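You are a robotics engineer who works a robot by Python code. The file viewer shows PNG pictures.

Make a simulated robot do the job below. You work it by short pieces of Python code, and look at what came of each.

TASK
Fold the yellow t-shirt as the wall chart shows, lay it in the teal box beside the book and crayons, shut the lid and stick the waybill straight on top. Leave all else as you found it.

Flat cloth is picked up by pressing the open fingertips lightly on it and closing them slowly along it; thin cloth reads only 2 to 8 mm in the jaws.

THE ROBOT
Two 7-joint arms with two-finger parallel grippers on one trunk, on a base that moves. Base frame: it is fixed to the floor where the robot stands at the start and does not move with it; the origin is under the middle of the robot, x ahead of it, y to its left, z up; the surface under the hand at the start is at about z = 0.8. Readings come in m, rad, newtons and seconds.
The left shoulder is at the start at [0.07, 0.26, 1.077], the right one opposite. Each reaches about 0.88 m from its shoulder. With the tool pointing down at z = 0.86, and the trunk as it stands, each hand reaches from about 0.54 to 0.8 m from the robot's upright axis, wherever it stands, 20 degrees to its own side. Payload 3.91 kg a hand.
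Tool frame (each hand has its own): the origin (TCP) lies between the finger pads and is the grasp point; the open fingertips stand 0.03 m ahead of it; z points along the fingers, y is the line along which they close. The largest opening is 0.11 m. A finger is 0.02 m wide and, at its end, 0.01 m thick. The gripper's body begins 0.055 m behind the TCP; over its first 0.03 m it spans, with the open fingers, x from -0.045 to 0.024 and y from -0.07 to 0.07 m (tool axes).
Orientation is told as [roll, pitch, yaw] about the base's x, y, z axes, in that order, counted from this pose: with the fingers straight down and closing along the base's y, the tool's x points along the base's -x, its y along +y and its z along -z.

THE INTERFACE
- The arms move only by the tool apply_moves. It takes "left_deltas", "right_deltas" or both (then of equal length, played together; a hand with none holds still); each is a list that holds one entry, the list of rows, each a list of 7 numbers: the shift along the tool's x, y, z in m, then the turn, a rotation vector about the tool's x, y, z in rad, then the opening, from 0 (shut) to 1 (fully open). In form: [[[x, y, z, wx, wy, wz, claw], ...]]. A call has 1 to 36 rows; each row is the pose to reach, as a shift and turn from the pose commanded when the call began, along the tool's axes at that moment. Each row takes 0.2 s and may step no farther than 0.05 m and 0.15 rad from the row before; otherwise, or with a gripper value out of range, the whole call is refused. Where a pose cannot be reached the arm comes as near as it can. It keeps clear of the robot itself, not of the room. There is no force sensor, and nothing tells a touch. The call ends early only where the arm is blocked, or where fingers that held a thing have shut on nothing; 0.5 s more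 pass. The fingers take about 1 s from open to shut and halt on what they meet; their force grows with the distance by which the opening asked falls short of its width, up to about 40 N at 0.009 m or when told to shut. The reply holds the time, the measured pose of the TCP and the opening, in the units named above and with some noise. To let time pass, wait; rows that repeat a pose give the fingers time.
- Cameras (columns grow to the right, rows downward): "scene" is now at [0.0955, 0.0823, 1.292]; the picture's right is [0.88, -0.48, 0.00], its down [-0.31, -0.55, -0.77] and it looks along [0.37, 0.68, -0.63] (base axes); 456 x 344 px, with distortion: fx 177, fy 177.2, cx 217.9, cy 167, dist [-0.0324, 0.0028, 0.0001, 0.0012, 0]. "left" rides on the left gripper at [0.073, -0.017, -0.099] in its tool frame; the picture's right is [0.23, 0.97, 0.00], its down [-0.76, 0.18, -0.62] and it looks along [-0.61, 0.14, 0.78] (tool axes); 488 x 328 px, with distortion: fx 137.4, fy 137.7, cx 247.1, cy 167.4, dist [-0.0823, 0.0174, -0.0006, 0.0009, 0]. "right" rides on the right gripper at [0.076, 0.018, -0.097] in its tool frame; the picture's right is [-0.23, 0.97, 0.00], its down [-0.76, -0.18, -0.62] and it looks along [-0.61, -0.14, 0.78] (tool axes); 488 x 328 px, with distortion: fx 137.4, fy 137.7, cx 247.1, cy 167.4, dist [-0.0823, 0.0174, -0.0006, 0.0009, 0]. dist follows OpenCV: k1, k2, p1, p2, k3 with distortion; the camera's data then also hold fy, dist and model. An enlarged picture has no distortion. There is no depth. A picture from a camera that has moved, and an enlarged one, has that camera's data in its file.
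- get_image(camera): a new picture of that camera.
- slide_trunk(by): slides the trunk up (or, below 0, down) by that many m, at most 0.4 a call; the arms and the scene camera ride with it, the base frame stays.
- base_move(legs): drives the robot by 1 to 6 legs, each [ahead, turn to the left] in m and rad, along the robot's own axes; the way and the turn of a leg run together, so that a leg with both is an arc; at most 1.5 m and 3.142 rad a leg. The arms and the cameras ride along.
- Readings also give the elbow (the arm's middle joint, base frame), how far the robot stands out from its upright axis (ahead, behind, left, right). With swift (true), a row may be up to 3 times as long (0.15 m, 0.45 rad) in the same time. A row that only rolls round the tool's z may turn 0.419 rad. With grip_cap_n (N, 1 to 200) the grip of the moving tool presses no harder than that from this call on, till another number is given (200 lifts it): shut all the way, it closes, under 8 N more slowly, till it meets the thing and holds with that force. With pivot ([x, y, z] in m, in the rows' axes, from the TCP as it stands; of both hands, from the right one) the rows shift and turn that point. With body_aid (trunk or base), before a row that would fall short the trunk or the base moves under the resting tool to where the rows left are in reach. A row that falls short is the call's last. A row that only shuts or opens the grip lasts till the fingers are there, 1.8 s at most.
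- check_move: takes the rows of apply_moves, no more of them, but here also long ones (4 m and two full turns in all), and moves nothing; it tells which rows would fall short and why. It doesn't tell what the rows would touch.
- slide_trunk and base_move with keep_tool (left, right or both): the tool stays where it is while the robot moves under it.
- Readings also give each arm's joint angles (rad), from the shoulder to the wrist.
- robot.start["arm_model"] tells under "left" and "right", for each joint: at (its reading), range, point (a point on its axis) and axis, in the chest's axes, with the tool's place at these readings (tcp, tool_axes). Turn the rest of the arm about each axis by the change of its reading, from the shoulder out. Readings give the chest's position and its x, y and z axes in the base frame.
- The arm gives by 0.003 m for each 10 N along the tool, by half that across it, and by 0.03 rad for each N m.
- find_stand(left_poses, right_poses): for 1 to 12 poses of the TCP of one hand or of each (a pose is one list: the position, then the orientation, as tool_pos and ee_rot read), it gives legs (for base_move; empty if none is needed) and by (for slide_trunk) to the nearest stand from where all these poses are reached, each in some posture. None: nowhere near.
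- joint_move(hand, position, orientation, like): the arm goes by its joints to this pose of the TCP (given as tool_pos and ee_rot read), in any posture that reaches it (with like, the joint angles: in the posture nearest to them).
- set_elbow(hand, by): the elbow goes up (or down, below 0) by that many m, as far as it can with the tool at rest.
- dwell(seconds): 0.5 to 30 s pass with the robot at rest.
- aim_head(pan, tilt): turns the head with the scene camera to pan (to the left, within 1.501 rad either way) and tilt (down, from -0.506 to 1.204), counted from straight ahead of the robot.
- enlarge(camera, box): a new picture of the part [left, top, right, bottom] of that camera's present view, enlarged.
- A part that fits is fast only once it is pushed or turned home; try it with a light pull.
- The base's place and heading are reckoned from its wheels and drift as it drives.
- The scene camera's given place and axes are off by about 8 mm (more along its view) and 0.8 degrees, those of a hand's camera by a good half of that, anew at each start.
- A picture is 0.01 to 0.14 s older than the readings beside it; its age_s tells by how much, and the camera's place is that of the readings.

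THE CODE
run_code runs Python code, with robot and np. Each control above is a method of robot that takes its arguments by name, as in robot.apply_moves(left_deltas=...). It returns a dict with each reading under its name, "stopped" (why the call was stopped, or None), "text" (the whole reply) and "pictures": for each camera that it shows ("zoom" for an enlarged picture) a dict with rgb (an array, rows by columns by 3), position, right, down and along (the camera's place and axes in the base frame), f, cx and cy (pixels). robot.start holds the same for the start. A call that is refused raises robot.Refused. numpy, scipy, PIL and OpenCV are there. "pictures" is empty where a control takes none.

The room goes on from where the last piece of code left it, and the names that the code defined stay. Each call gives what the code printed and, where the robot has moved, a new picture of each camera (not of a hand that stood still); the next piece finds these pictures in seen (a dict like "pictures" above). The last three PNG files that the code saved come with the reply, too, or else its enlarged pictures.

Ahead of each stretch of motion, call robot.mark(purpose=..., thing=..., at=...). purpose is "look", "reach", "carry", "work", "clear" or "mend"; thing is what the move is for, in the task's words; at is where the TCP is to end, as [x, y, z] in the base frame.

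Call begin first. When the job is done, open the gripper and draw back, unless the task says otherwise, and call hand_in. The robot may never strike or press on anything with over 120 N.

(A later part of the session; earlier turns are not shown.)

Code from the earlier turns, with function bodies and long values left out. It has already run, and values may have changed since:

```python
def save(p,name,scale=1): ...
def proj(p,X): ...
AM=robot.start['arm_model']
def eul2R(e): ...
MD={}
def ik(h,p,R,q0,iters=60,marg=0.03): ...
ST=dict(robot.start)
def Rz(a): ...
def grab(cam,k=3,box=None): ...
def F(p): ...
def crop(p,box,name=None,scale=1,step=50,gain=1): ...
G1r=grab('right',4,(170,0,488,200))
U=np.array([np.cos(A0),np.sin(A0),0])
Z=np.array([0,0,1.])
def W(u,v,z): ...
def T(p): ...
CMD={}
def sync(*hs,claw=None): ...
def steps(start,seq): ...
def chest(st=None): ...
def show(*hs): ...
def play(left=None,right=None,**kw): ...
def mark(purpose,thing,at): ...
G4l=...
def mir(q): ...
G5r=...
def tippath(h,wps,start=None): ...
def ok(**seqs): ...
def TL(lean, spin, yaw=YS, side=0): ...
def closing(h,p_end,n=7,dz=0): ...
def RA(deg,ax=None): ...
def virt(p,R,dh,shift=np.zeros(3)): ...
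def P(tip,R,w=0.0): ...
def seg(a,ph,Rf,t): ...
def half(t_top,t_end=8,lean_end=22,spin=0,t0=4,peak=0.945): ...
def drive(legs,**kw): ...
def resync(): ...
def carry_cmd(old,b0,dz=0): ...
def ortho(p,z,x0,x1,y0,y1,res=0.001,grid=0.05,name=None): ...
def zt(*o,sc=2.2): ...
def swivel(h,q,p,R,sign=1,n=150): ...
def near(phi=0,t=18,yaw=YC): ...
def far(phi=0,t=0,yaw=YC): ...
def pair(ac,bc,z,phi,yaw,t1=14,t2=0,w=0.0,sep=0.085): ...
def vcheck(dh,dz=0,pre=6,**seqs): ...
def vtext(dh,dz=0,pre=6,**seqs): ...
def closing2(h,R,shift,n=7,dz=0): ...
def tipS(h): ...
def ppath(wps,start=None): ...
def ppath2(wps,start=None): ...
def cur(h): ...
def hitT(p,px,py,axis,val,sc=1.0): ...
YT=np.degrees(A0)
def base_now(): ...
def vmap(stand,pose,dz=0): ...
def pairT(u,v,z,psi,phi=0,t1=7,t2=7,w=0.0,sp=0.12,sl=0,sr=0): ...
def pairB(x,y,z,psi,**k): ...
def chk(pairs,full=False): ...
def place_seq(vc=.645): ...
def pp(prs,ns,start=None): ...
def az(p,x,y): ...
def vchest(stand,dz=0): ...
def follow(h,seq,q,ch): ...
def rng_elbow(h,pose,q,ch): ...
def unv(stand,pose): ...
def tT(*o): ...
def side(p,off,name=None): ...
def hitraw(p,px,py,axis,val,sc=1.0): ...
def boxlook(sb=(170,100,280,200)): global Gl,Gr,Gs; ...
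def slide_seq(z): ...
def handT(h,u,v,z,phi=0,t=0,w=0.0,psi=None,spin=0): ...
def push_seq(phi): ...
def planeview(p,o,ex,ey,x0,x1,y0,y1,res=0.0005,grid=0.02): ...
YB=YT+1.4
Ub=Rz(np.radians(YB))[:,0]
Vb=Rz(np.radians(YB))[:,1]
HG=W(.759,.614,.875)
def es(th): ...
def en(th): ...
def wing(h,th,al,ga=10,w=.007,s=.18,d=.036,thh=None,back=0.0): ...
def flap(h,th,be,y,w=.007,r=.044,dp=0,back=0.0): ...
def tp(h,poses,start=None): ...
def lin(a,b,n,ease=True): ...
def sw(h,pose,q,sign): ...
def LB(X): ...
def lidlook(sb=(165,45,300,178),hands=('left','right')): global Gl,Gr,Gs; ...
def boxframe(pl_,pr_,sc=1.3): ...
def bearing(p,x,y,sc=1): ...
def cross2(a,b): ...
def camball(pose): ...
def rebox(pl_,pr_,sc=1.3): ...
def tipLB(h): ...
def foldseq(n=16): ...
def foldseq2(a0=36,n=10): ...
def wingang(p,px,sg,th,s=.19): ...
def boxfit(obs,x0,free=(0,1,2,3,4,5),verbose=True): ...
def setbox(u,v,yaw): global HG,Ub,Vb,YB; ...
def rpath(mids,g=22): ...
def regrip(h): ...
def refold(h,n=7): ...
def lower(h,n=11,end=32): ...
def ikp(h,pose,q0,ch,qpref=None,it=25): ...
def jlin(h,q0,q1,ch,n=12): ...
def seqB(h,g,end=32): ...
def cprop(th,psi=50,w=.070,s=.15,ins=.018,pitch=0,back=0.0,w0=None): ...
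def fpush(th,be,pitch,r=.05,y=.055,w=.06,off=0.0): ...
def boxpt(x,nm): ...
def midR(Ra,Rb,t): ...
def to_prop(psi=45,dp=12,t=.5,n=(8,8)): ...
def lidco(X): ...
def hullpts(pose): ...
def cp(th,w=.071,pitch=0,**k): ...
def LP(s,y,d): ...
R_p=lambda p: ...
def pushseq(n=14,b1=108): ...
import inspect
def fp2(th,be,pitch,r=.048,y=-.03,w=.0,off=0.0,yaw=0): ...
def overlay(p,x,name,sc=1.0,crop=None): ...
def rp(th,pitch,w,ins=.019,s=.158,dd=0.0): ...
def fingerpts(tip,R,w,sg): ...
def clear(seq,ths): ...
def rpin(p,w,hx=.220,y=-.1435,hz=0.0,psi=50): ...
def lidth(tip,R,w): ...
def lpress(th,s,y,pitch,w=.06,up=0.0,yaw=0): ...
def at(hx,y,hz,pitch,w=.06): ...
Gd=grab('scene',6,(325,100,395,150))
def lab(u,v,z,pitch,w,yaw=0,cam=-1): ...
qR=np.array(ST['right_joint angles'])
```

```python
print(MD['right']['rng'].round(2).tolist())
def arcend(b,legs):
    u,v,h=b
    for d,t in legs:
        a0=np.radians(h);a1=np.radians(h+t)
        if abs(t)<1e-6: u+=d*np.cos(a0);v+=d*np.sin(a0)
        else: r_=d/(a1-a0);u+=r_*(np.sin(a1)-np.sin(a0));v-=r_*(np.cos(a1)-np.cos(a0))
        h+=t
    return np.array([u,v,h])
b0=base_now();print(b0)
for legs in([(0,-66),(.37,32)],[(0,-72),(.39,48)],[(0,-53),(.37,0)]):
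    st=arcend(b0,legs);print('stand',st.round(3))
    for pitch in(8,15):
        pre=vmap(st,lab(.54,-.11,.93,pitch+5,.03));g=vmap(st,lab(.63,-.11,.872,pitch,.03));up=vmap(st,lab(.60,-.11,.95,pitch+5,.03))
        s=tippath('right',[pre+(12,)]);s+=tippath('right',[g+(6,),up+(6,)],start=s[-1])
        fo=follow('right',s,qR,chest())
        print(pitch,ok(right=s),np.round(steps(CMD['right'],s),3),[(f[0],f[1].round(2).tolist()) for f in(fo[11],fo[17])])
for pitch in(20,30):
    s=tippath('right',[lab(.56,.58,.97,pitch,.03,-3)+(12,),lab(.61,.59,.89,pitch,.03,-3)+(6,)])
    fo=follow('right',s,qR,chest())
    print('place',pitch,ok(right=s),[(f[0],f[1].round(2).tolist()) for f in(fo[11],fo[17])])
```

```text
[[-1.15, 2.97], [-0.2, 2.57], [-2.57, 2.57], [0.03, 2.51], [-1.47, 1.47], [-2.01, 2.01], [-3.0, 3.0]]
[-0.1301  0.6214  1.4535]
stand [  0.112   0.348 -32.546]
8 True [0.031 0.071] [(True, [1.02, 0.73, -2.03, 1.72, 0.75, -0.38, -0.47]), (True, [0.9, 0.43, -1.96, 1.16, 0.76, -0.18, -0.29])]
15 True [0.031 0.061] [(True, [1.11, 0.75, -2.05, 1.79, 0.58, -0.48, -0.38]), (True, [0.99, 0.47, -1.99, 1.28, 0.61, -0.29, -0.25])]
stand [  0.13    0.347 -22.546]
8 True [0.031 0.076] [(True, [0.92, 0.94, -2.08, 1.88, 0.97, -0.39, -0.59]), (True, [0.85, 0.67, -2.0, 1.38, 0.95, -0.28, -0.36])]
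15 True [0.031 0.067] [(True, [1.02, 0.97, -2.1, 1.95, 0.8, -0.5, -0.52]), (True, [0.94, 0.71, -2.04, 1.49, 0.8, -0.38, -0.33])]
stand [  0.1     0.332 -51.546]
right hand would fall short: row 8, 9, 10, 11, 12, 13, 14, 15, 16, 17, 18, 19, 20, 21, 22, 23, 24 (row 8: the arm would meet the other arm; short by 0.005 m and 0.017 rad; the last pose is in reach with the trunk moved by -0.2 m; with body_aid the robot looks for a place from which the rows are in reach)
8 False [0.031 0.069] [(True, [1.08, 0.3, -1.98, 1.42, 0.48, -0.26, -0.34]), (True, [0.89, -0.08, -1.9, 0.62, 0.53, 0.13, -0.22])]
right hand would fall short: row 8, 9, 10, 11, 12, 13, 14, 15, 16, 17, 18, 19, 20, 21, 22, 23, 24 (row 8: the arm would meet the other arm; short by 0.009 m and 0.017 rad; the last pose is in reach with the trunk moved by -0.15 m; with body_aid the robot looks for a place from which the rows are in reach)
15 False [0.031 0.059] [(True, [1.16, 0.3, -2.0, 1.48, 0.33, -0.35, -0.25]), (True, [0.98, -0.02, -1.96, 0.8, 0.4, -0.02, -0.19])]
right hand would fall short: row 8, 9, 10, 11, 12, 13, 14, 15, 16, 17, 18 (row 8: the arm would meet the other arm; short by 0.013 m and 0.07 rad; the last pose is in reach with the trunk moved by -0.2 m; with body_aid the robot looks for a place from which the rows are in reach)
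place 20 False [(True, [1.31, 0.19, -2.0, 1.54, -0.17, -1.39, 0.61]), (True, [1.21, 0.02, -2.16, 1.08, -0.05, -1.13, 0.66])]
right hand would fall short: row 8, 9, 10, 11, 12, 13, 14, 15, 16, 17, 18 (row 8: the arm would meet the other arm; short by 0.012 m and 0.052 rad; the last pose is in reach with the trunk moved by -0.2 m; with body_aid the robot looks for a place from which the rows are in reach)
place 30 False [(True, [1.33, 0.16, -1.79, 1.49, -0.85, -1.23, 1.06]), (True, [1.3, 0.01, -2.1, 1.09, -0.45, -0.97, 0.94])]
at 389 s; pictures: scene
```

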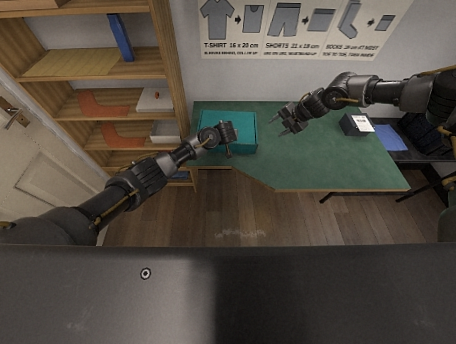

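```python
LEGS=[(0,-68),(.36,34)];st=arcend(b0,LEGS);print(st)
pre=vmap(st,lab(.535,-.105,.935,16,.03))
Rr=[CMD['right']]+tippath('right',[pre+(11,)])
p,R,c=CMD['left'];t0=p+.03*R[:,2]
L=tippath('left',[(t0+.022*Z-.004*U,R,.06,2),(W(.50,.72,.98),R,.04,5),(W(.45,.84,1.02),R,.025,5)])
print(ok(left=L,right=Rr),steps(CMD['left'],L),steps(CMD['right'],Rr))
for f in follow('left',L,np.array(ST['left_joint angles']),chest())[::3]: print(f[0],f[1].round(2),f[2].round(2),f[3].round(2))
mark('clear','teal box lid',L[-1][0])
play(left=L,right=Rr)
Gs=grab('scene',5,(170,70,290,185));save(Gs,'z1.png',1.5)
```

```text
[  0.1001   0.3515 -32.5465]
True (np.float64(0.036421302986262), 4.5781408252961713e-17) (np.float64(0.011227207307374356), 0.07295830118476096)
True [ 0.83 -0.04 -1.    1.09 -0.26 -1.18  1.23] [0.22 0.85 1.07] [0.39 0.68 1.06]
True [ 0.76  0.02 -0.86  1.36 -0.38 -1.36  1.21] [0.21 0.87 1.05] [0.38 0.71 1.1 ]
True [ 0.55  0.04 -0.47  1.76 -0.59 -1.61  1.04] [0.15 0.89 1.  ] [0.33 0.79 1.12]
True [ 0.4  -0.09 -0.1   1.99 -0.64 -1.73  0.69] [0.11 0.85 0.98] [0.29 0.84 1.13]
left uvz [0.4315 0.8401 1.0429] err [ 0.8  0.1 -0.1] rot [  0.5 -39.6  18.6] open 0.0244 q [0.363, -0.161, 0.094, 2.101, -0.559, -1.789, 0.389]
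right uvz [0.463  0.47   0.9439] err [ 1.1 -0.1  0.6] rot [-74.    0.1 142.8] open 0.0304 q [1.066, 0.73, -2.028, 1.754, 0.653, -0.429, -0.429]
t 392.5 chest [-0.3208, 0.5475, 1.3137] base [-0.3215, 0.5475, 0.35]
at 392 s; pictures: scene, right, left, z1.png
```

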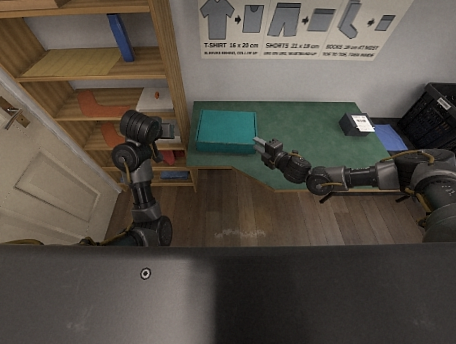

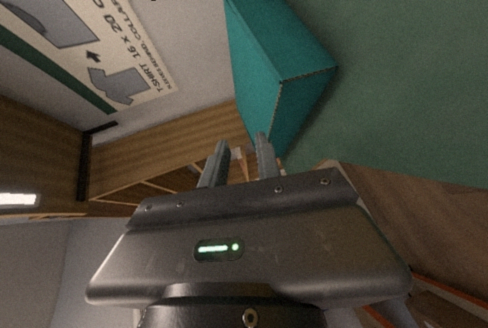

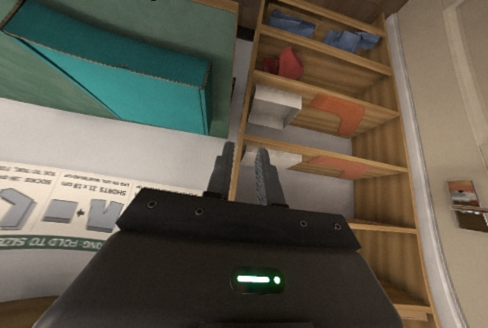

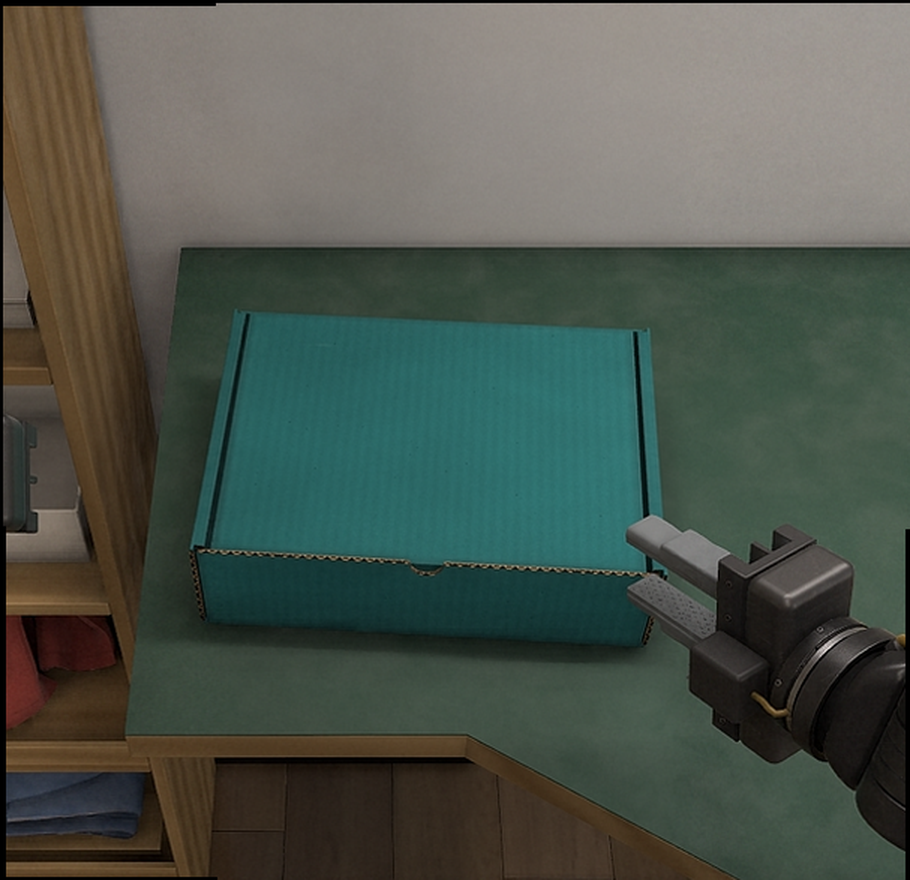

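```python
GS_closed=Gs
mark('reach','waybill',W(.506,-.105,.943))
r=drive(LEGS);print(r['stopped'],r['text'][:300]);sync();show();print(base_now())
p=robot.get_image(camera='scene')['pictures']['scene'];p['cam']='scene'
print(proj(F(p),np.array([W(.66,-.11,.874)])))
```

```text
None time_s: 398.7
left_tool_pos: [0.5706, 0.4499, 1.0426]
left_ee_rot: [0.009, -0.695, -0.241]
left_opening: 0.0244
left_joint angles: [0.358, -0.127, 0.047, 2.103, -0.489, -1.782, 0.375]
left_elbow: [0.244, 0.53, 0.973]
right_tool_pos: [0.5118, 0.0832, 0.9433]
right_ee_rot: [-1.29, 0.002, 1.927]
right_
left uvz [0.6843 0.2444 1.0426] err [0. 0. 0.] rot [  0.5 -39.8 -13.8] open 0.0244 q [0.358, -0.127, 0.047, 2.103, -0.489, -1.782, 0.375]
right uvz [ 0.5116 -0.0844  0.9433] err [0. 0. 0.] rot [-73.9   0.1 110.4] open 0.0304 q [1.065, 0.731, -2.025, 1.758, 0.651, -0.429, -0.433]
t 398.7 chest [-0.0264, 0.3718, 1.3135] base [-0.0242, 0.3687, -0.22]
[  0.0947   0.3572 -31.2051]
[[241.2582 131.8394]]
at 399 s; pictures: scene, right, left
```

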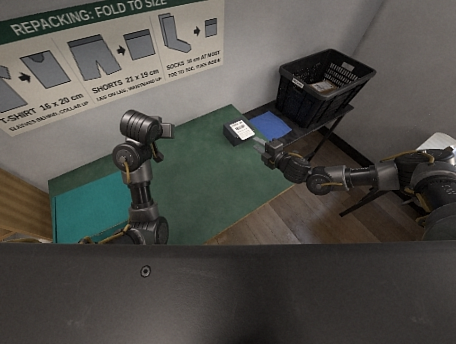

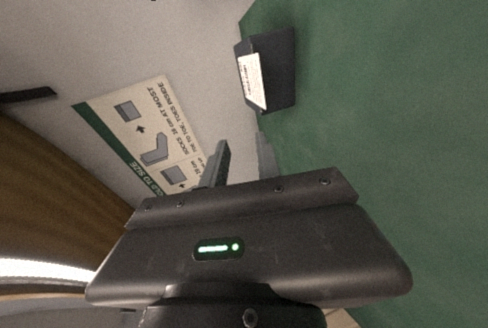

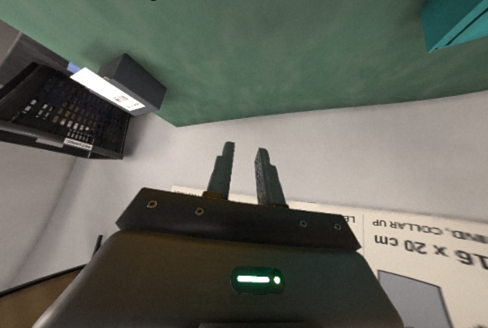

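```python
Gs=grab('scene',6,(210,105,286,160));save(Gs,'z1.png',2)
Gr=grab('right',6,(222,20,304,125));save(Gr,'z2.png',1)
Gl=grab('left',6,(62,50,170,120));save(Gl,'z3.png',1)
print(Gs['rgb'].shape,Gr['rgb'].shape,Gl['rgb'].shape)
```

```text
(348, 458, 3) (705, 572, 3) (488, 754, 3)
at 399 s; pictures: z1.png, z2.png, z3.png
```

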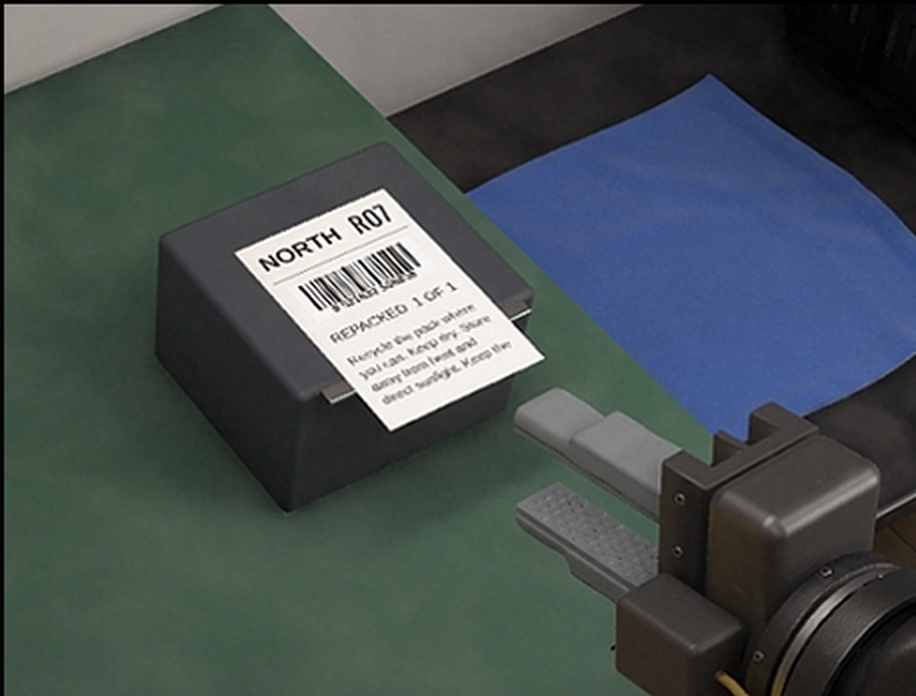

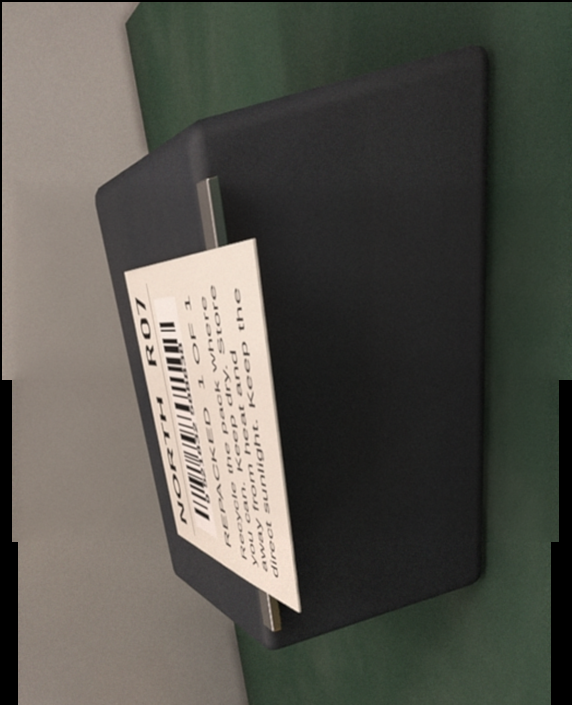

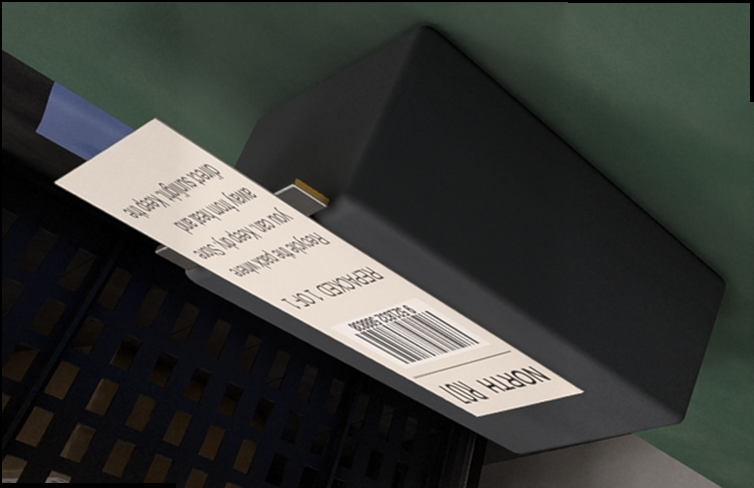

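```python
LO={'NL':[(Gs,389.5,431,2),(Gr,299.5,612,1),(Gl,155,118,1)],'NR':[(Gs,546,359,2),(Gr,254,238,1),(Gl,54,183,1)],
'FL':[(Gs,234,251,2),(Gr,178,533,1),(Gl,584,392,1)],'FR':[(Gs,385,188,2),(Gr,124,271,1),(Gl,477,416,1)],'barL':[(Gs,329,404,2),(Gr,274,631,1),(Gl,295,184,1)],'barR':[(Gs,532,310,2),(Gr,208,179,1),(Gl,155,250,1)]}
LP_={}
for k,o in LO.items():
    a=tT(*o);b=tT(*o[1:]);LP_[k]=a[0];print(k,a,b)
for a,b in(('NL','FL'),('NR','FR'),('NR','NL'),('FR','FL')):
    d=LP_[b]-LP_[a];print(a,b,np.linalg.norm(d).round(4),np.degrees(np.arctan2(d[1],d[0])).round(1))
p,R,c=CMD['right'];tip=p+.03*R[:,2]
print('tip',T(tip))
# the fingertips as the scene camera sees them
for s in(1,-1):
    for a in(1,-1):
        X=tip+s*.0152*R[:,1]+a*.01*R[:,0];print(s,a,((proj(F(Gs),X[None])[0]+.5)*2-.5).round(0),end=' ')
```

```text
NL (array([ 0.6167, -0.0856,  0.8739]), array([0.0026, 0.0021, 0.0007])) (array([ 0.6177, -0.0862,  0.8746]), array([0.0008, 0.0008]))
NR (array([ 0.6149, -0.1609,  0.8743]), array([0.0026, 0.0015, 0.0015])) (array([ 0.6165, -0.1613,  0.8748]), array([0.0004, 0.0004]))
FL (array([ 0.7305, -0.0869,  0.8748]), array([0.0018, 0.0017, 0.0007])) (array([ 0.7315, -0.0873,  0.8753]), array([0.0008, 0.0008]))
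FR (array([ 0.7286, -0.1623,  0.875 ]), array([0.002 , 0.0016, 0.0013])) (array([ 0.7301, -0.1626,  0.8754]), array([0.0008, 0.0008]))
barL (array([ 0.6412, -0.0738,  0.8733]), array([0.0026, 0.0022, 0.0006])) (array([ 0.6422, -0.0745,  0.874 ]), array([0.0009, 0.0009]))
barR (array([ 0.639 , -0.1725,  0.8739]), array([0.0019, 0.0016, 0.001 ])) (array([ 0.6402, -0.1728,  0.8743]), array([0.0008, 0.0008]))
NL FL 0.1138 -0.7
NR FR 0.1137 -0.7
NR NL 0.0753 88.6
FR FL 0.0754 88.6
tip [ 0.5404 -0.0835  0.935 ]
1 1 [553. 472.] 1 -1 [510. 496.] -1 1 [552. 402.] -1 -1 [508. 426.]
at 399 s; pictures: none, as the robot has not moved
```

```python
LV=-.1238;LY=-.8
Rr=tippath('right',[lab(.582,LV+.004,.882,7,.026,LY)+(5,),lab(.612,LV,.8755,4.5,.022,LY)+(3,),lab(.6335,LV,.8742,4,.020,LY)+(3,)])
print(ok(right=Rr))
for f in follow('right',Rr,np.array(ST['right_joint angles']),chest())[::5]: print(f[0],f[1].round(2),f[2].round(3),f[3].round(3))
mark('reach','waybill',Rr[-1][0])
play(right=Rr)
Gs=grab('scene',6,(210,105,286,160));save(Gs,'z1.png',2)
Gr=grab('right',5,(195,60,293,190));save(Gr,'z2.png',1.3)
```

```text
True
True [ 1.02  0.7  -2.02  1.65  0.71 -0.37 -0.42] [ 0.122 -0.22   1.14 ] [ 0.262 -0.124  0.978]
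True [ 0.88  0.52 -1.95  1.21  0.83 -0.15 -0.3 ] [ 0.154 -0.171  1.087] [ 0.296 -0.129  0.906]
True [ 0.87  0.4  -1.91  0.97  0.81 -0.07 -0.21] [ 0.186 -0.139  1.072] [ 0.337 -0.125  0.894]
right uvz [ 0.6024 -0.1231  0.8771] err [-1.2  0.3  0.8] rot [-86.1  -0.1 107.7] open 0.0205 q [0.867, 0.4, -1.908, 0.97, 0.808, -0.075, -0.211]
t 401.4 chest [-0.0277, 0.3715, 1.3135] base [-0.0242, 0.3687, -0.22]
at 401 s; pictures: scene, right, z1.png, z2.png
```

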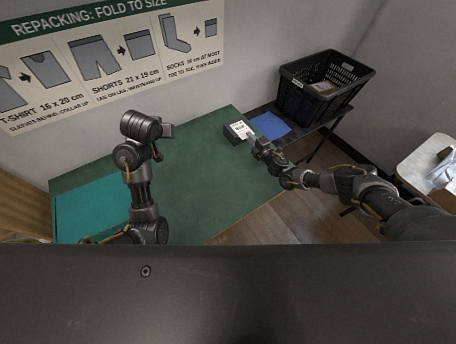

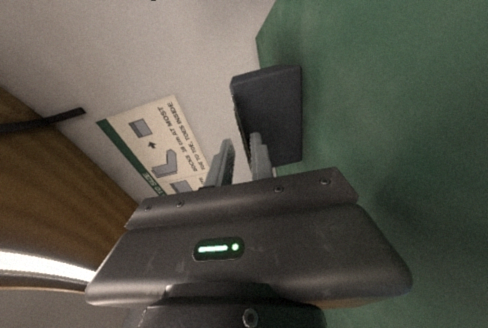

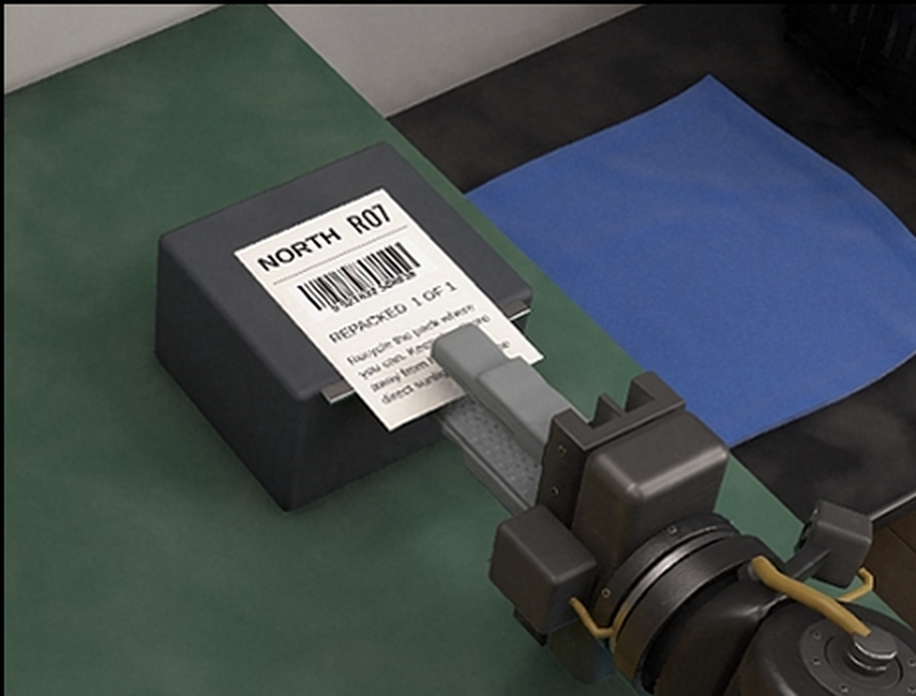

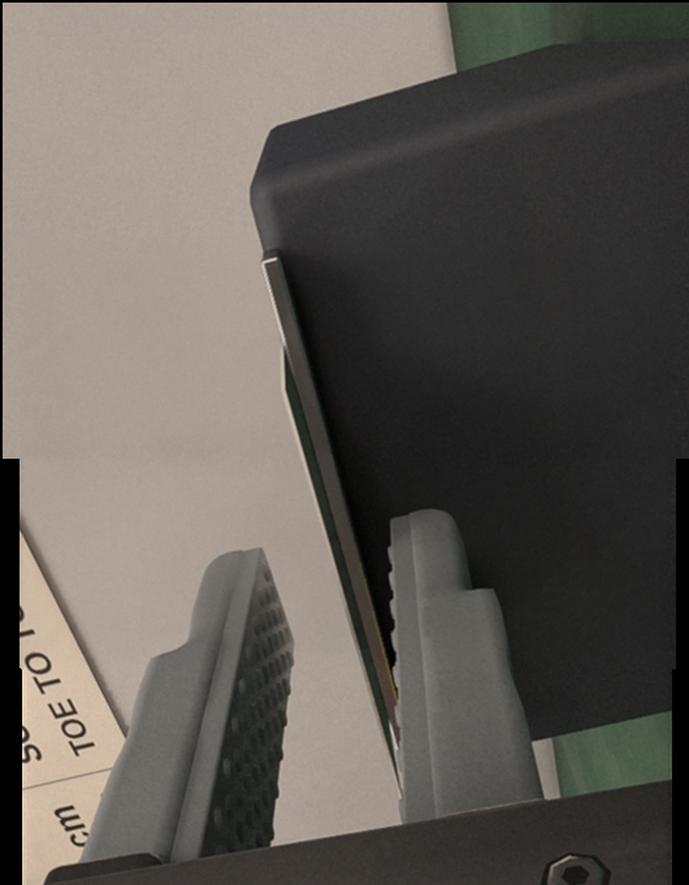

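```python
p,R,c=CMD['right']
mark('work','waybill',lab(.635,LV,.892,13,0,LY)[0]-.03*R[:,2])
play(right=[(p,R,0.0)],grip_cap_n=25)
Rr=tippath('right',[lab(.635,LV,.892,13,0,LY)+(4,)])
print(ok(right=Rr));play(right=Rr)
Gs=grab('scene',6,(210,105,286,160));save(Gs,'z1.png',2)
Gr=grab('right',5,(195,60,293,190));save(Gr,'z2.png',1.3)
Gl=grab('left',6,(45,50,170,120));save(Gl,'z3.png',1)
```

```text
right uvz [ 0.6028 -0.1234  0.8777] err [-0.8 -0.   1.4] rot [-86.2  -0.1 107.7] open 0.0 q [0.866, 0.4, -1.906, 0.97, 0.81, -0.073, -0.213]
t 402.6 chest [-0.0276, 0.3716, 1.3135] base [-0.0242, 0.3687, -0.22]
True
right uvz [ 0.6049 -0.1238  0.8995] err [-0.9 -0.4  0.8] rot [-77.1   0.1 107.9] open 0.0 q [1.002, 0.499, -1.932, 1.227, 0.592, -0.236, -0.227]
t 403.9 chest [-0.0275, 0.3715, 1.3135] base [-0.0242, 0.3687, -0.22]
at 404 s; pictures: scene, right, z1.png, z2.png, z3.png
```

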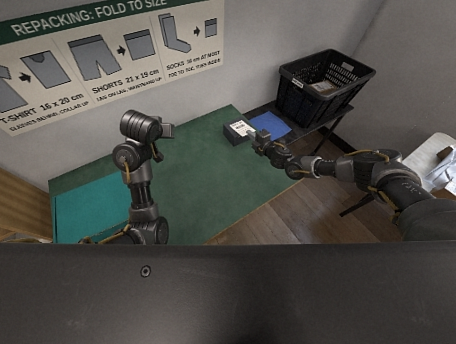

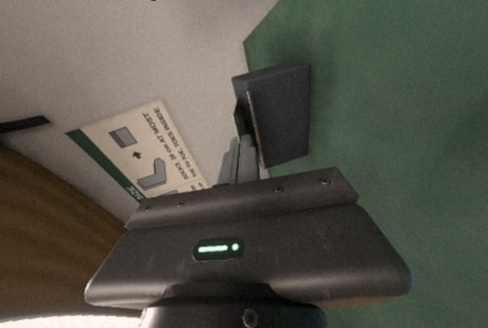

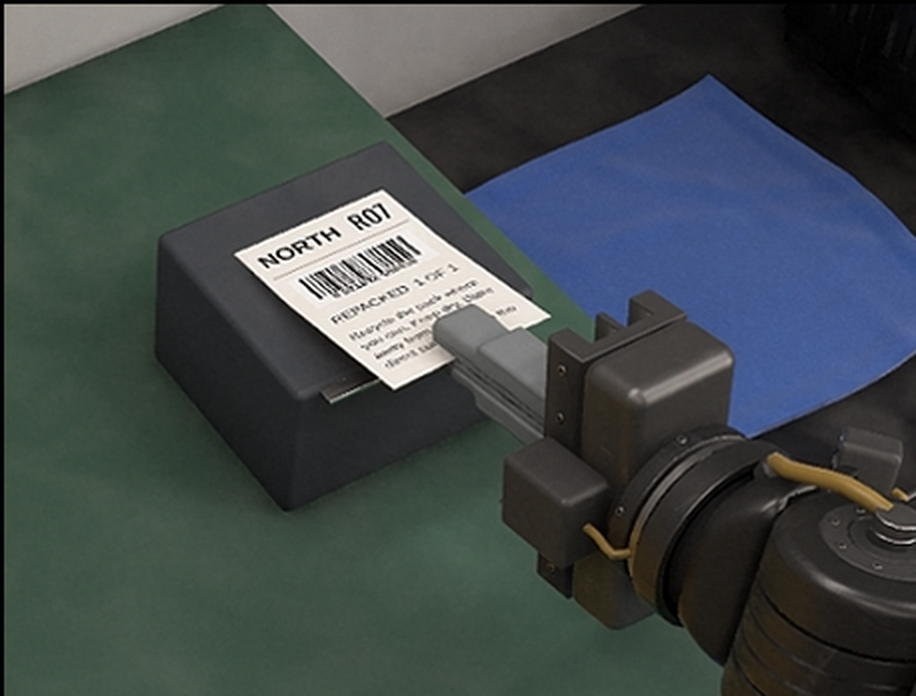

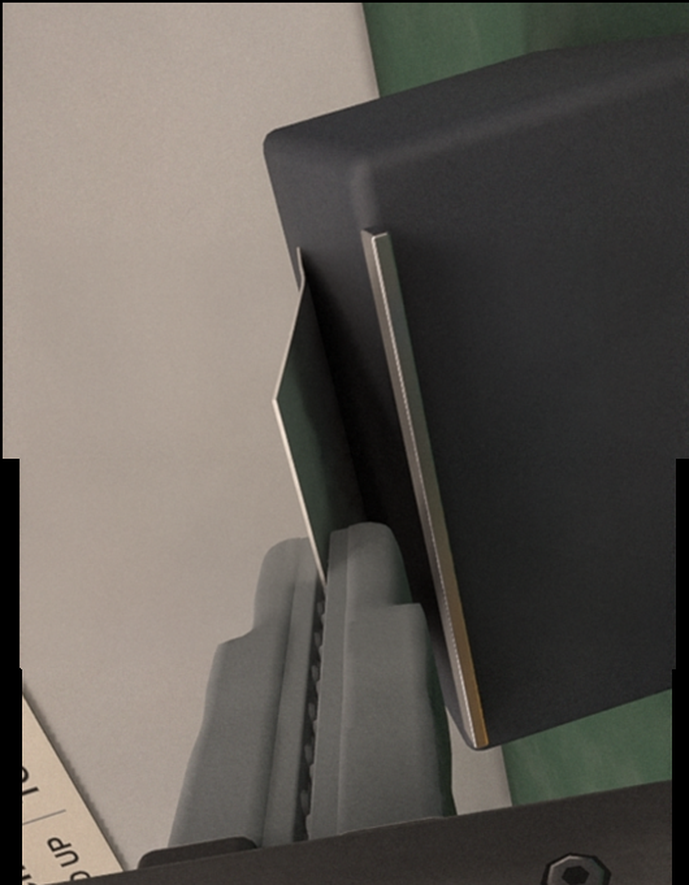

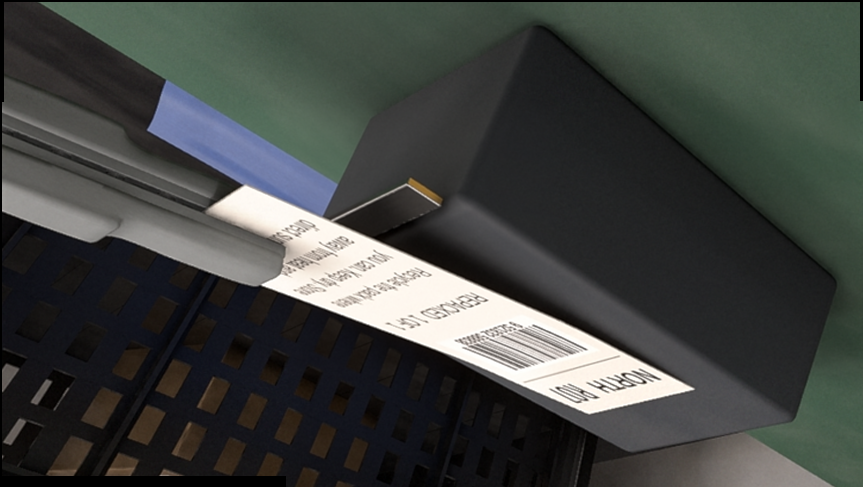

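```python
Rr=tippath('right',[lab(.643,LV,.915,23,0,LY)+(3,),lab(.652,LV,.936,28,0,LY)+(3,),lab(.648,LV,.962,24,0,LY)+(3,),lab(.61,LV+.01,.985,14,0,LY)+(4,)])
print(ok(right=Rr),steps(CMD['right'],Rr))
mark('carry','waybill',Rr[-1][0])
play(right=Rr)
Gs=grab('scene',6,(212,88,288,145));save(Gs,'z1.png',2)
Gr=grab('right',5,(195,50,293,180));save(Gr,'z2.png',1.3)
Gl=grab('left',5,(10,60,170,180));save(Gl,'z3.png',1)
```

```text
True (np.float64(0.014730927573213128), 0.06895127909113395)
right uvz [ 0.5791 -0.1136  0.9927] err [-1.8 -0.3  0.4] rot [-75.8   0.  107.7] open 0.0 q [1.157, 0.674, -1.909, 1.642, 0.475, -0.445, -0.286]
t 407.0 chest [-0.0277, 0.3715, 1.314] base [-0.0242, 0.3687, -0.22]
at 407 s; pictures: scene, right, z1.png, z2.png, z3.png
```

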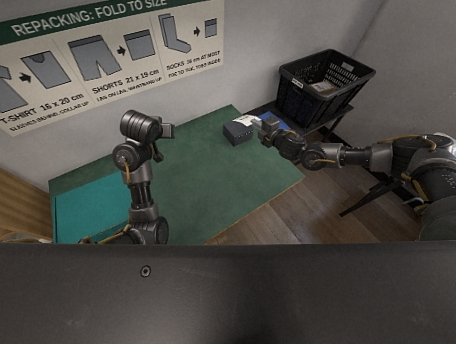

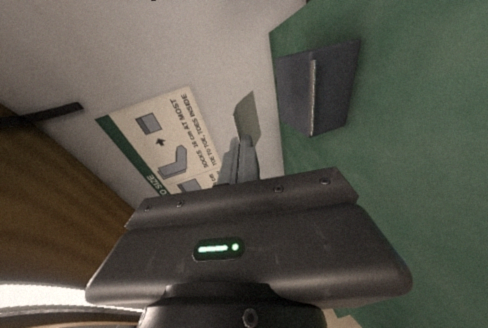

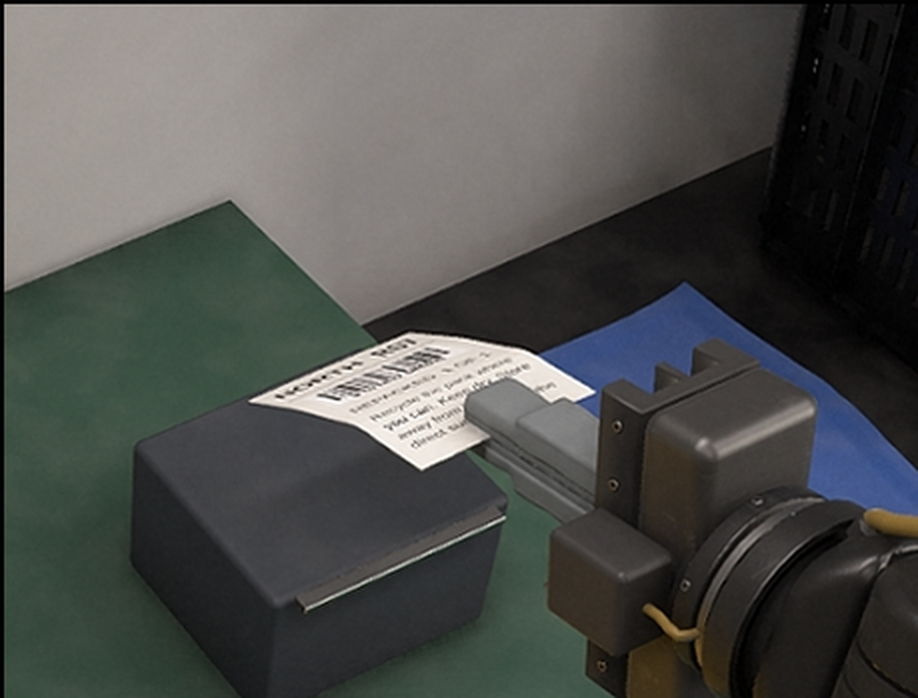

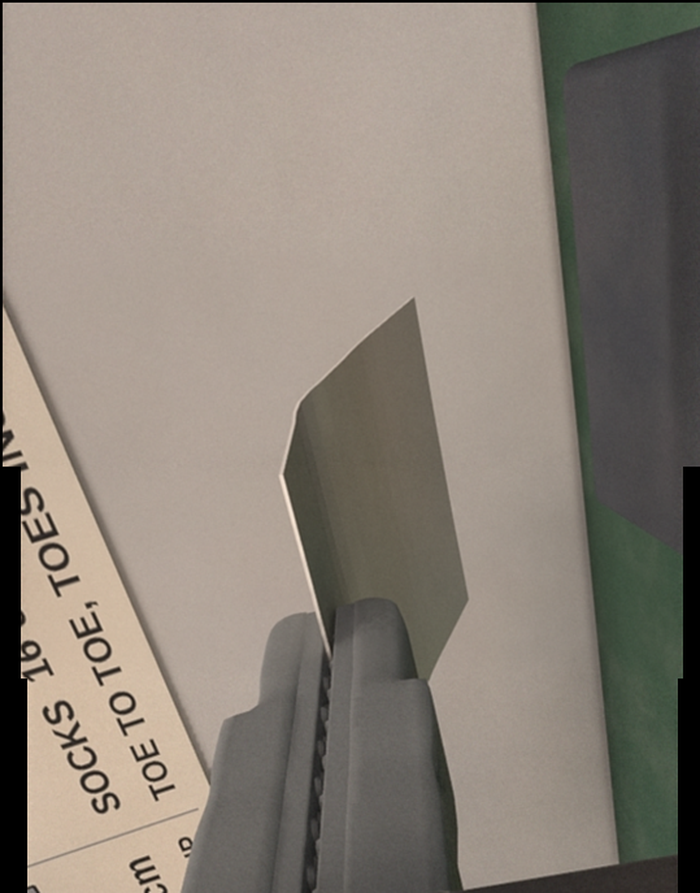

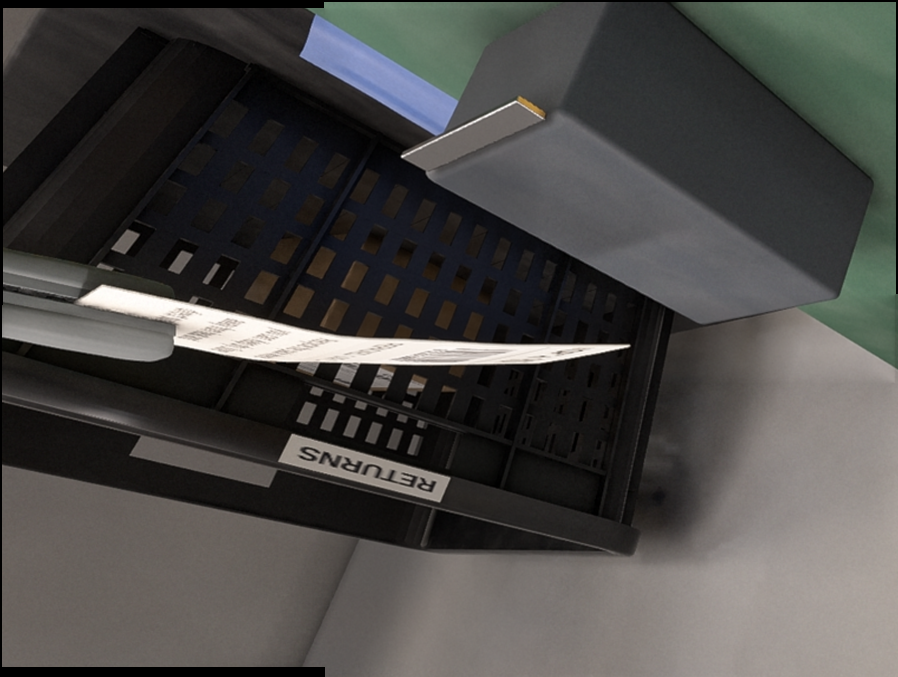

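```python
pm=np.array(ST['right_tool_pos']);Rm_=eul2R(ST['right_ee_rot']);tipm=pm+.03*Rm_[:,2]
LO={'NL':[(Gs,419,470,2),(Gl,103,285,1)],'NR':[(Gs,596,394,2),(Gr,281,474,1.3)],'FL':[(Gs,249,402,2),(Gr,469,599,1.3),(Gl,631,346,1)],'FR':[(Gs,415,332,2),(Gr,415,297,1.3)]}
for k,o in LO.items():
    a=tT(*o);print(k,a,'tool',(Rm_.T@(W(*a[0])-tipm)).round(4))
b1=base_now();print(b1)
obs=[(GS_closed,'frontL',191,547,1.5),(GS_closed,'frontR',667,572,1.5),(GS_closed,'hingeL',250,313,1.5),(GS_closed,'hingeR',634,330,1.5),(GS_closed,'notchL',427,574,1.5)]
xb=boxfit(obs,[.76,.59,-3,0,88,88,90],free=(0,1,2))
```

```text
NL (array([ 0.5925, -0.0749,  0.9875]), array([0.0015, 0.0015])) tool [-0.0389  0.0019 -0.0163]
NR (array([ 0.5899, -0.152 ,  0.9875]), array([0.0021, 0.0021])) tool [ 0.0382  0.0022 -0.0177]
FL (array([ 0.6946, -0.0774,  0.9395]), array([0.0029, 0.0023, 0.001 ])) tool [-0.038   0.0234  0.0945]
FR (array([ 0.689 , -0.153 ,  0.9415]), array([0.0013, 0.0013])) tool [0.0377 0.0225 0.0897]
[  0.0947   0.3572 -31.2051]
fit [ 0.7582  0.5901 -2.9113  0.     88.     88.     90.    ] res mm [ 0.8  1.2 -0.9  0.8 -0.1 -0.7  0.4 -0.9 -0.2 -0.5]
at 407 s; pictures: none, as the robot has not moved
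```

```python
setbox(.7585,.591,-2.7);TH=0;BY=-2.7
def lidz(hx): return .876-.0216*hx
def LID(hx,y,h=0): X=HG-hx*Ub+y*Vb;X[2]=lidz(hx)+h;return X
def rl(hx,h,pitch,w=0.0,y=0.0,yaw=0):
    t=T(LID(hx,y,h));return lab(t[0],t[1],t[2],pitch,w,YB-YT+yaw)
def ll(hx,y,h,pitch=52,yaw=-50,w=0.0):
    z=-es(pitch);x=es(pitch-90);R=Rz(np.radians(yaw))@np.c_[x,np.cross(z,x),z]
    return (LID(hx,y,h+.0095*np.cos(np.radians(pitch)))-0.0095*np.sin(np.radians(pitch))*(Rz(np.radians(yaw))@-Ub),R,w)
qL=np.array(ST['left_joint angles']);qR=np.array(ST['right_joint angles'])
def marg(h,q): r=MD[h]['rng'];return np.minimum(q-r[:,0],r[:,1]-q)
for st in[(-.13,.62,0),(-.06,.6,0),(-.04,.62,-10),(-.04,.68,-10),(-.02,.68,-20),(0,.74,-20),(0,.8,-30),(.02,.74,-10),(-.04,.55,10)]:
  for dz in(0,-.1):
    ch=vchest(st,dz);o=[]
    for h,q,ps in(('right',qR,[rl(.138,.06,14),rl(.15,.013,20),rl(.21,.025,20)]),('left',qL,[ll(.06,0,0),ll(.17,0,0)])):
        fo=follow(h,tp(h,ps),q,ch)
        o.append((all(f[0] for f in fo),[f[1][[1,3,4,5]].round(2).tolist() for f in fo[-2:]]))
    print(st,dz,o)
```

```text
(-0.13, 0.62, 0) 0 [(True, [[0.02, 0.94, 0.53, -0.94], [0.09, 1.22, 0.78, -1.16]]), (False, [[-0.17, 0.36, -0.42, -0.83], [-0.17, 0.65, -0.67, -0.86]])]
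(-0.13, 0.62, 0) -0.1 [(True, [[0.13, 1.28, 0.46, -1.17], [0.16, 1.52, 0.68, -1.4]]), (False, [[-0.17, 0.06, -0.5, -0.76], [-0.17, 0.06, -0.97, -0.45]])]
(-0.06, 0.6, 0) 0 [(True, [[0.03, 1.15, 0.87, -1.11], [0.0, 1.31, 1.28, -1.33]]), (False, [[-0.17, 0.45, -0.56, -0.83], [-0.17, 1.15, -0.9, -1.11]])]
(-0.06, 0.6, 0) -0.1 [(True, [[0.09, 1.45, 0.97, -1.36], [-0.06, 1.61, 1.38, -1.73]]), (False, [[-0.16, 0.57, -0.81, -0.97], [-0.17, 1.22, -1.44, -1.21]])]
(-0.04, 0.62, -10) 0 [(True, [[-0.09, 1.09, 0.77, -1.02], [-0.08, 1.29, 1.11, -1.22]]), (True, [[-0.07, 0.89, -0.72, -1.02], [-0.17, 1.43, -1.06, -1.26]])]
(-0.04, 0.62, -10) -0.1 [(True, [[-0.02, 1.4, 0.82, -1.26], [-0.1, 1.58, 1.22, -1.56]]), (False, [[-0.17, 1.27, 1.44, -1.87], [-0.17, 1.6, 1.44, -1.85]])]
(-0.04, 0.68, -10) 0 [(True, [[0.07, 1.24, 0.78, -1.01], [0.07, 1.43, 1.17, -1.18]]), (True, [[-0.14, 0.77, -0.55, -0.96], [-0.17, 1.36, -0.8, -1.2]])]
(-0.04, 0.68, -10) -0.1 [(True, [[0.13, 1.53, 0.81, -1.24], [-0.0, 1.7, 1.35, -1.54]]), (False, [[-0.15, 0.97, -0.85, -1.19], [-0.17, 1.41, -1.44, -1.31]])]
(-0.02, 0.68, -20) 0 [(True, [[-0.09, 1.14, 0.68, -0.92], [-0.05, 1.37, 0.99, -1.09]]), (True, [[-0.06, 1.19, -0.74, -1.16], [-0.16, 1.61, -1.05, -1.31]])]
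(-0.02, 0.68, -20) -0.1 [(True, [[-0.03, 1.45, 0.66, -1.16], [-0.06, 1.64, 1.06, -1.39]]), (False, [[-0.17, 1.36, 1.44, -1.75], [-0.05, 1.77, 1.43, -1.82]])]
(0, 0.74, -20) 0 [(True, [[0.07, 1.32, 0.74, -0.92], [0.1, 1.52, 1.09, -1.06]]), (True, [[-0.11, 1.17, -0.56, -1.13], [-0.17, 1.6, -0.65, -1.29]])]
(0, 0.74, -20) -0.1 [(True, [[0.13, 1.61, 0.72, -1.15], [0.03, 1.78, 1.36, -1.38]]), (False, [[-0.14, 1.29, -1.03, -1.36], [-0.17, 1.64, -1.44, -1.4]])]
(0, 0.8, -30) 0 [(True, [[0.02, 1.22, 0.51, -0.76], [0.11, 1.48, 0.74, -0.9]]), (True, [[-0.04, 1.26, -0.52, -1.15], [-0.09, 1.65, -0.51, -1.29]])]
(0, 0.8, -30) -0.1 [(True, [[0.09, 1.52, 0.37, -0.97], [0.15, 1.75, 0.65, -1.13]]), (True, [[-0.16, 1.44, -0.68, -1.46], [-0.17, 1.84, 0.51, -1.62]])]
(0.02, 0.74, -10) 0 [(True, [[0.23, 1.51, 1.11, -1.03], [0.25, 1.69, 1.41, -0.92]]), (True, [[-0.17, 0.98, -0.57, -1.0], [-0.17, 1.47, -0.65, -1.21]])]
(0.02, 0.74, -10) -0.1 [(True, [[0.25, 1.78, 1.33, -1.12], [0.14, 2.01, 1.42, -0.89]]), (False, [[-0.15, 1.11, -0.99, -1.15], [-0.17, 1.52, -1.44, -1.29]])]
(-0.04, 0.55, 10) 0 [(True, [[0.07, 1.2, 1.2, -1.3], [-0.08, 1.4, 1.33, -1.77]]), (False, [[-0.17, 0.46, -0.37, 0.5], [0.08, 1.17, -0.39, -0.02]])]
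(-0.04, 0.55, 10) -0.1 [(True, [[0.04, 1.48, 1.43, -1.71], [-0.06, 1.74, 1.19, -1.95]]), (False, [[-0.17, 0.59, -0.41, 0.48], [0.12, 1.37, -0.45, -0.01]])]
at 407 s; pictures: none, as the robot has not moved
```

```python
def layseq(st,yaw,pitch):
    m=lambda p:vmap(st,p)
    Rr=tippath('right',[m(rl(.15,.10,14))+(6,),m(rl(.138,.05,14))+(2,),m(rl(.15,.014,20))+(2,),m(rl(.15,.014,20))+(6,),m(rl(.21,.03,20,.012))+(4,),m(rl(.2,.02,30,0,y=-.09))+(4,),m(rl(.2,.008,30,0,y=-.09))+(4,)])
    L=tippath('left',[m(ll(.10,.12,.10,pitch,yaw))+(8,),m(ll(.06,.03,.04,pitch,yaw))+(3,),m(ll(.06,0,0,pitch,yaw))+(2,),m(ll(.11,0,0,pitch,yaw))+(3,),m(ll(.11,0,0,pitch,yaw))+(8,),m(ll(.17,0,0,pitch,yaw))+(4,)])
    return L,Rr
for st in[(-.04,.66,-10),(-.02,.68,-15),(-.01,.72,-18),(0,.78,-25)]:
    for yaw,pitch in((-45,50),(-35,50),(-50,42)):
        L,Rr=layseq(st,yaw,pitch);print(st,yaw,pitch,ok(left=L,right=Rr))
```

```text
left hand would fall short: row 8, 9, 10, 11, 12, 13, 14, 15, 16, 17, 18, 19, 20, 21, 22, 23, 24, 25, 26, 27, 28 (row 8: the arm would meet the robot's body; short by 0.019 m and 0.017 rad; another posture of the arm reaches the last pose; with body_aid the robot looks for a place from which the rows are in reach)
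(-0.04, 0.66, -10) -45 50 False
left hand would fall short: row 8, 9, 10, 11, 12, 13, 14, 15, 16, 17, 18, 19, 20, 21, 22, 23, 24, 25, 26, 27, 28 (row 8: the arm would meet the robot's body; short by 0.018 m and 0.0 rad; another posture of the arm reaches the last pose; with body_aid the robot looks for a place from which the rows are in reach)
(-0.04, 0.66, -10) -35 50 False
left hand would fall short: row 8, 9, 10, 11, 12, 13, 14, 15, 16, 17, 18, 19, 20, 21, 22, 23, 24, 25, 26, 27, 28 (row 8: the arm would meet the robot's body; short by 0.019 m and 0.017 rad; another posture of the arm reaches the last pose; with body_aid the robot looks for a place from which the rows are in reach)
(-0.04, 0.66, -10) -50 42 False
left hand would fall short: row 9, 10, 11, 12, 13, 14, 15, 16, 17, 18, 19, 20, 21, 22, 23, 24, 25, 26, 27, 28 (row 9: the arm would meet the robot's body; short by 0.01 m and 0.0 rad; another posture of the arm reaches the last pose; with body_aid the robot looks for a place from which the rows are in reach)
(-0.02, 0.68, -15) -45 50 False
left hand would fall short: row 9, 10, 11, 12, 13, 14, 15, 16, 17, 18, 19, 20, 21, 22, 23, 24, 25, 26, 27, 28 (row 9: the arm would meet the robot's body; short by 0.02 m and 0.0 rad; another posture of the arm reaches the last pose; with body_aid the robot looks for a place from which the rows are in reach)
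(-0.02, 0.68, -15) -35 50 False
left hand would fall short: row 9, 10, 11, 12, 13, 14, 15, 16, 17, 18, 19, 20, 21, 22, 23, 24, 25, 26, 27, 28 (row 9: the arm would meet the robot's body; short by 0.03 m and 0.0 rad; another posture of the arm reaches the last pose; with body_aid the robot looks for a place from which the rows are in reach)
(-0.02, 0.68, -15) -50 42 False
left hand would fall short: row 9, 10, 11, 12, 13, 14, 15, 16, 17, 18, 19, 20, 21, 22, 23, 24, 25, 26, 27, 28 (row 9: the arm would meet the robot's body; short by 0.01 m and 0.0 rad; another posture of the arm reaches the last pose; with body_aid the robot looks for a place from which the rows are in reach)
(-0.01, 0.72, -18) -45 50 False
left hand would fall short: row 9, 10, 11, 12, 13, 14, 15, 16, 17, 18, 19, 20, 21, 22, 23, 24, 25, 26, 27, 28 (row 9: the arm would meet the robot's body; short by 0.02 m and 0.0 rad; another posture of the arm reaches the last pose; with body_aid the robot looks for a place from which the rows are in reach)
(-0.01, 0.72, -18) -35 50 False
left hand would fall short: row 8, 9, 10, 11, 12, 13, 14, 15, 16, 17, 18, 19, 20, 21, 22, 23, 24, 25, 26, 27, 28 (row 8: the arm would meet the robot's body; short by 0.014 m and 0.017 rad; another posture of the arm reaches the last pose; with body_aid the robot looks for a place from which the rows are in reach)
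(-0.01, 0.72, -18) -50 42 False
left hand would fall short: row 10, 11, 12, 13, 14, 15, 16, 17, 18, 19, 20, 21, 22, 23, 24, 25, 26, 27, 28 (row 10: the arm would meet the robot's body; short by 0.047 m and 0.0 rad; another posture of the arm reaches the last pose; with body_aid the robot looks for a place from which the rows are in reach)
(0, 0.78, -25) -45 50 False
(0, 0.78, -25) -35 50 True
left hand would fall short: row 8, 9, 10, 11, 12, 13, 14, 15, 16, 17, 18, 19, 20, 21, 22, 23, 24, 25, 26, 27, 28 (row 8: the arm would meet the robot's body; short by 0.012 m and 0.017 rad; another posture of the arm reaches the last pose; with body_aid the robot looks for a place from which the rows are in reach)
(0, 0.78, -25) -50 42 False
at 407 s; pictures: scene
```

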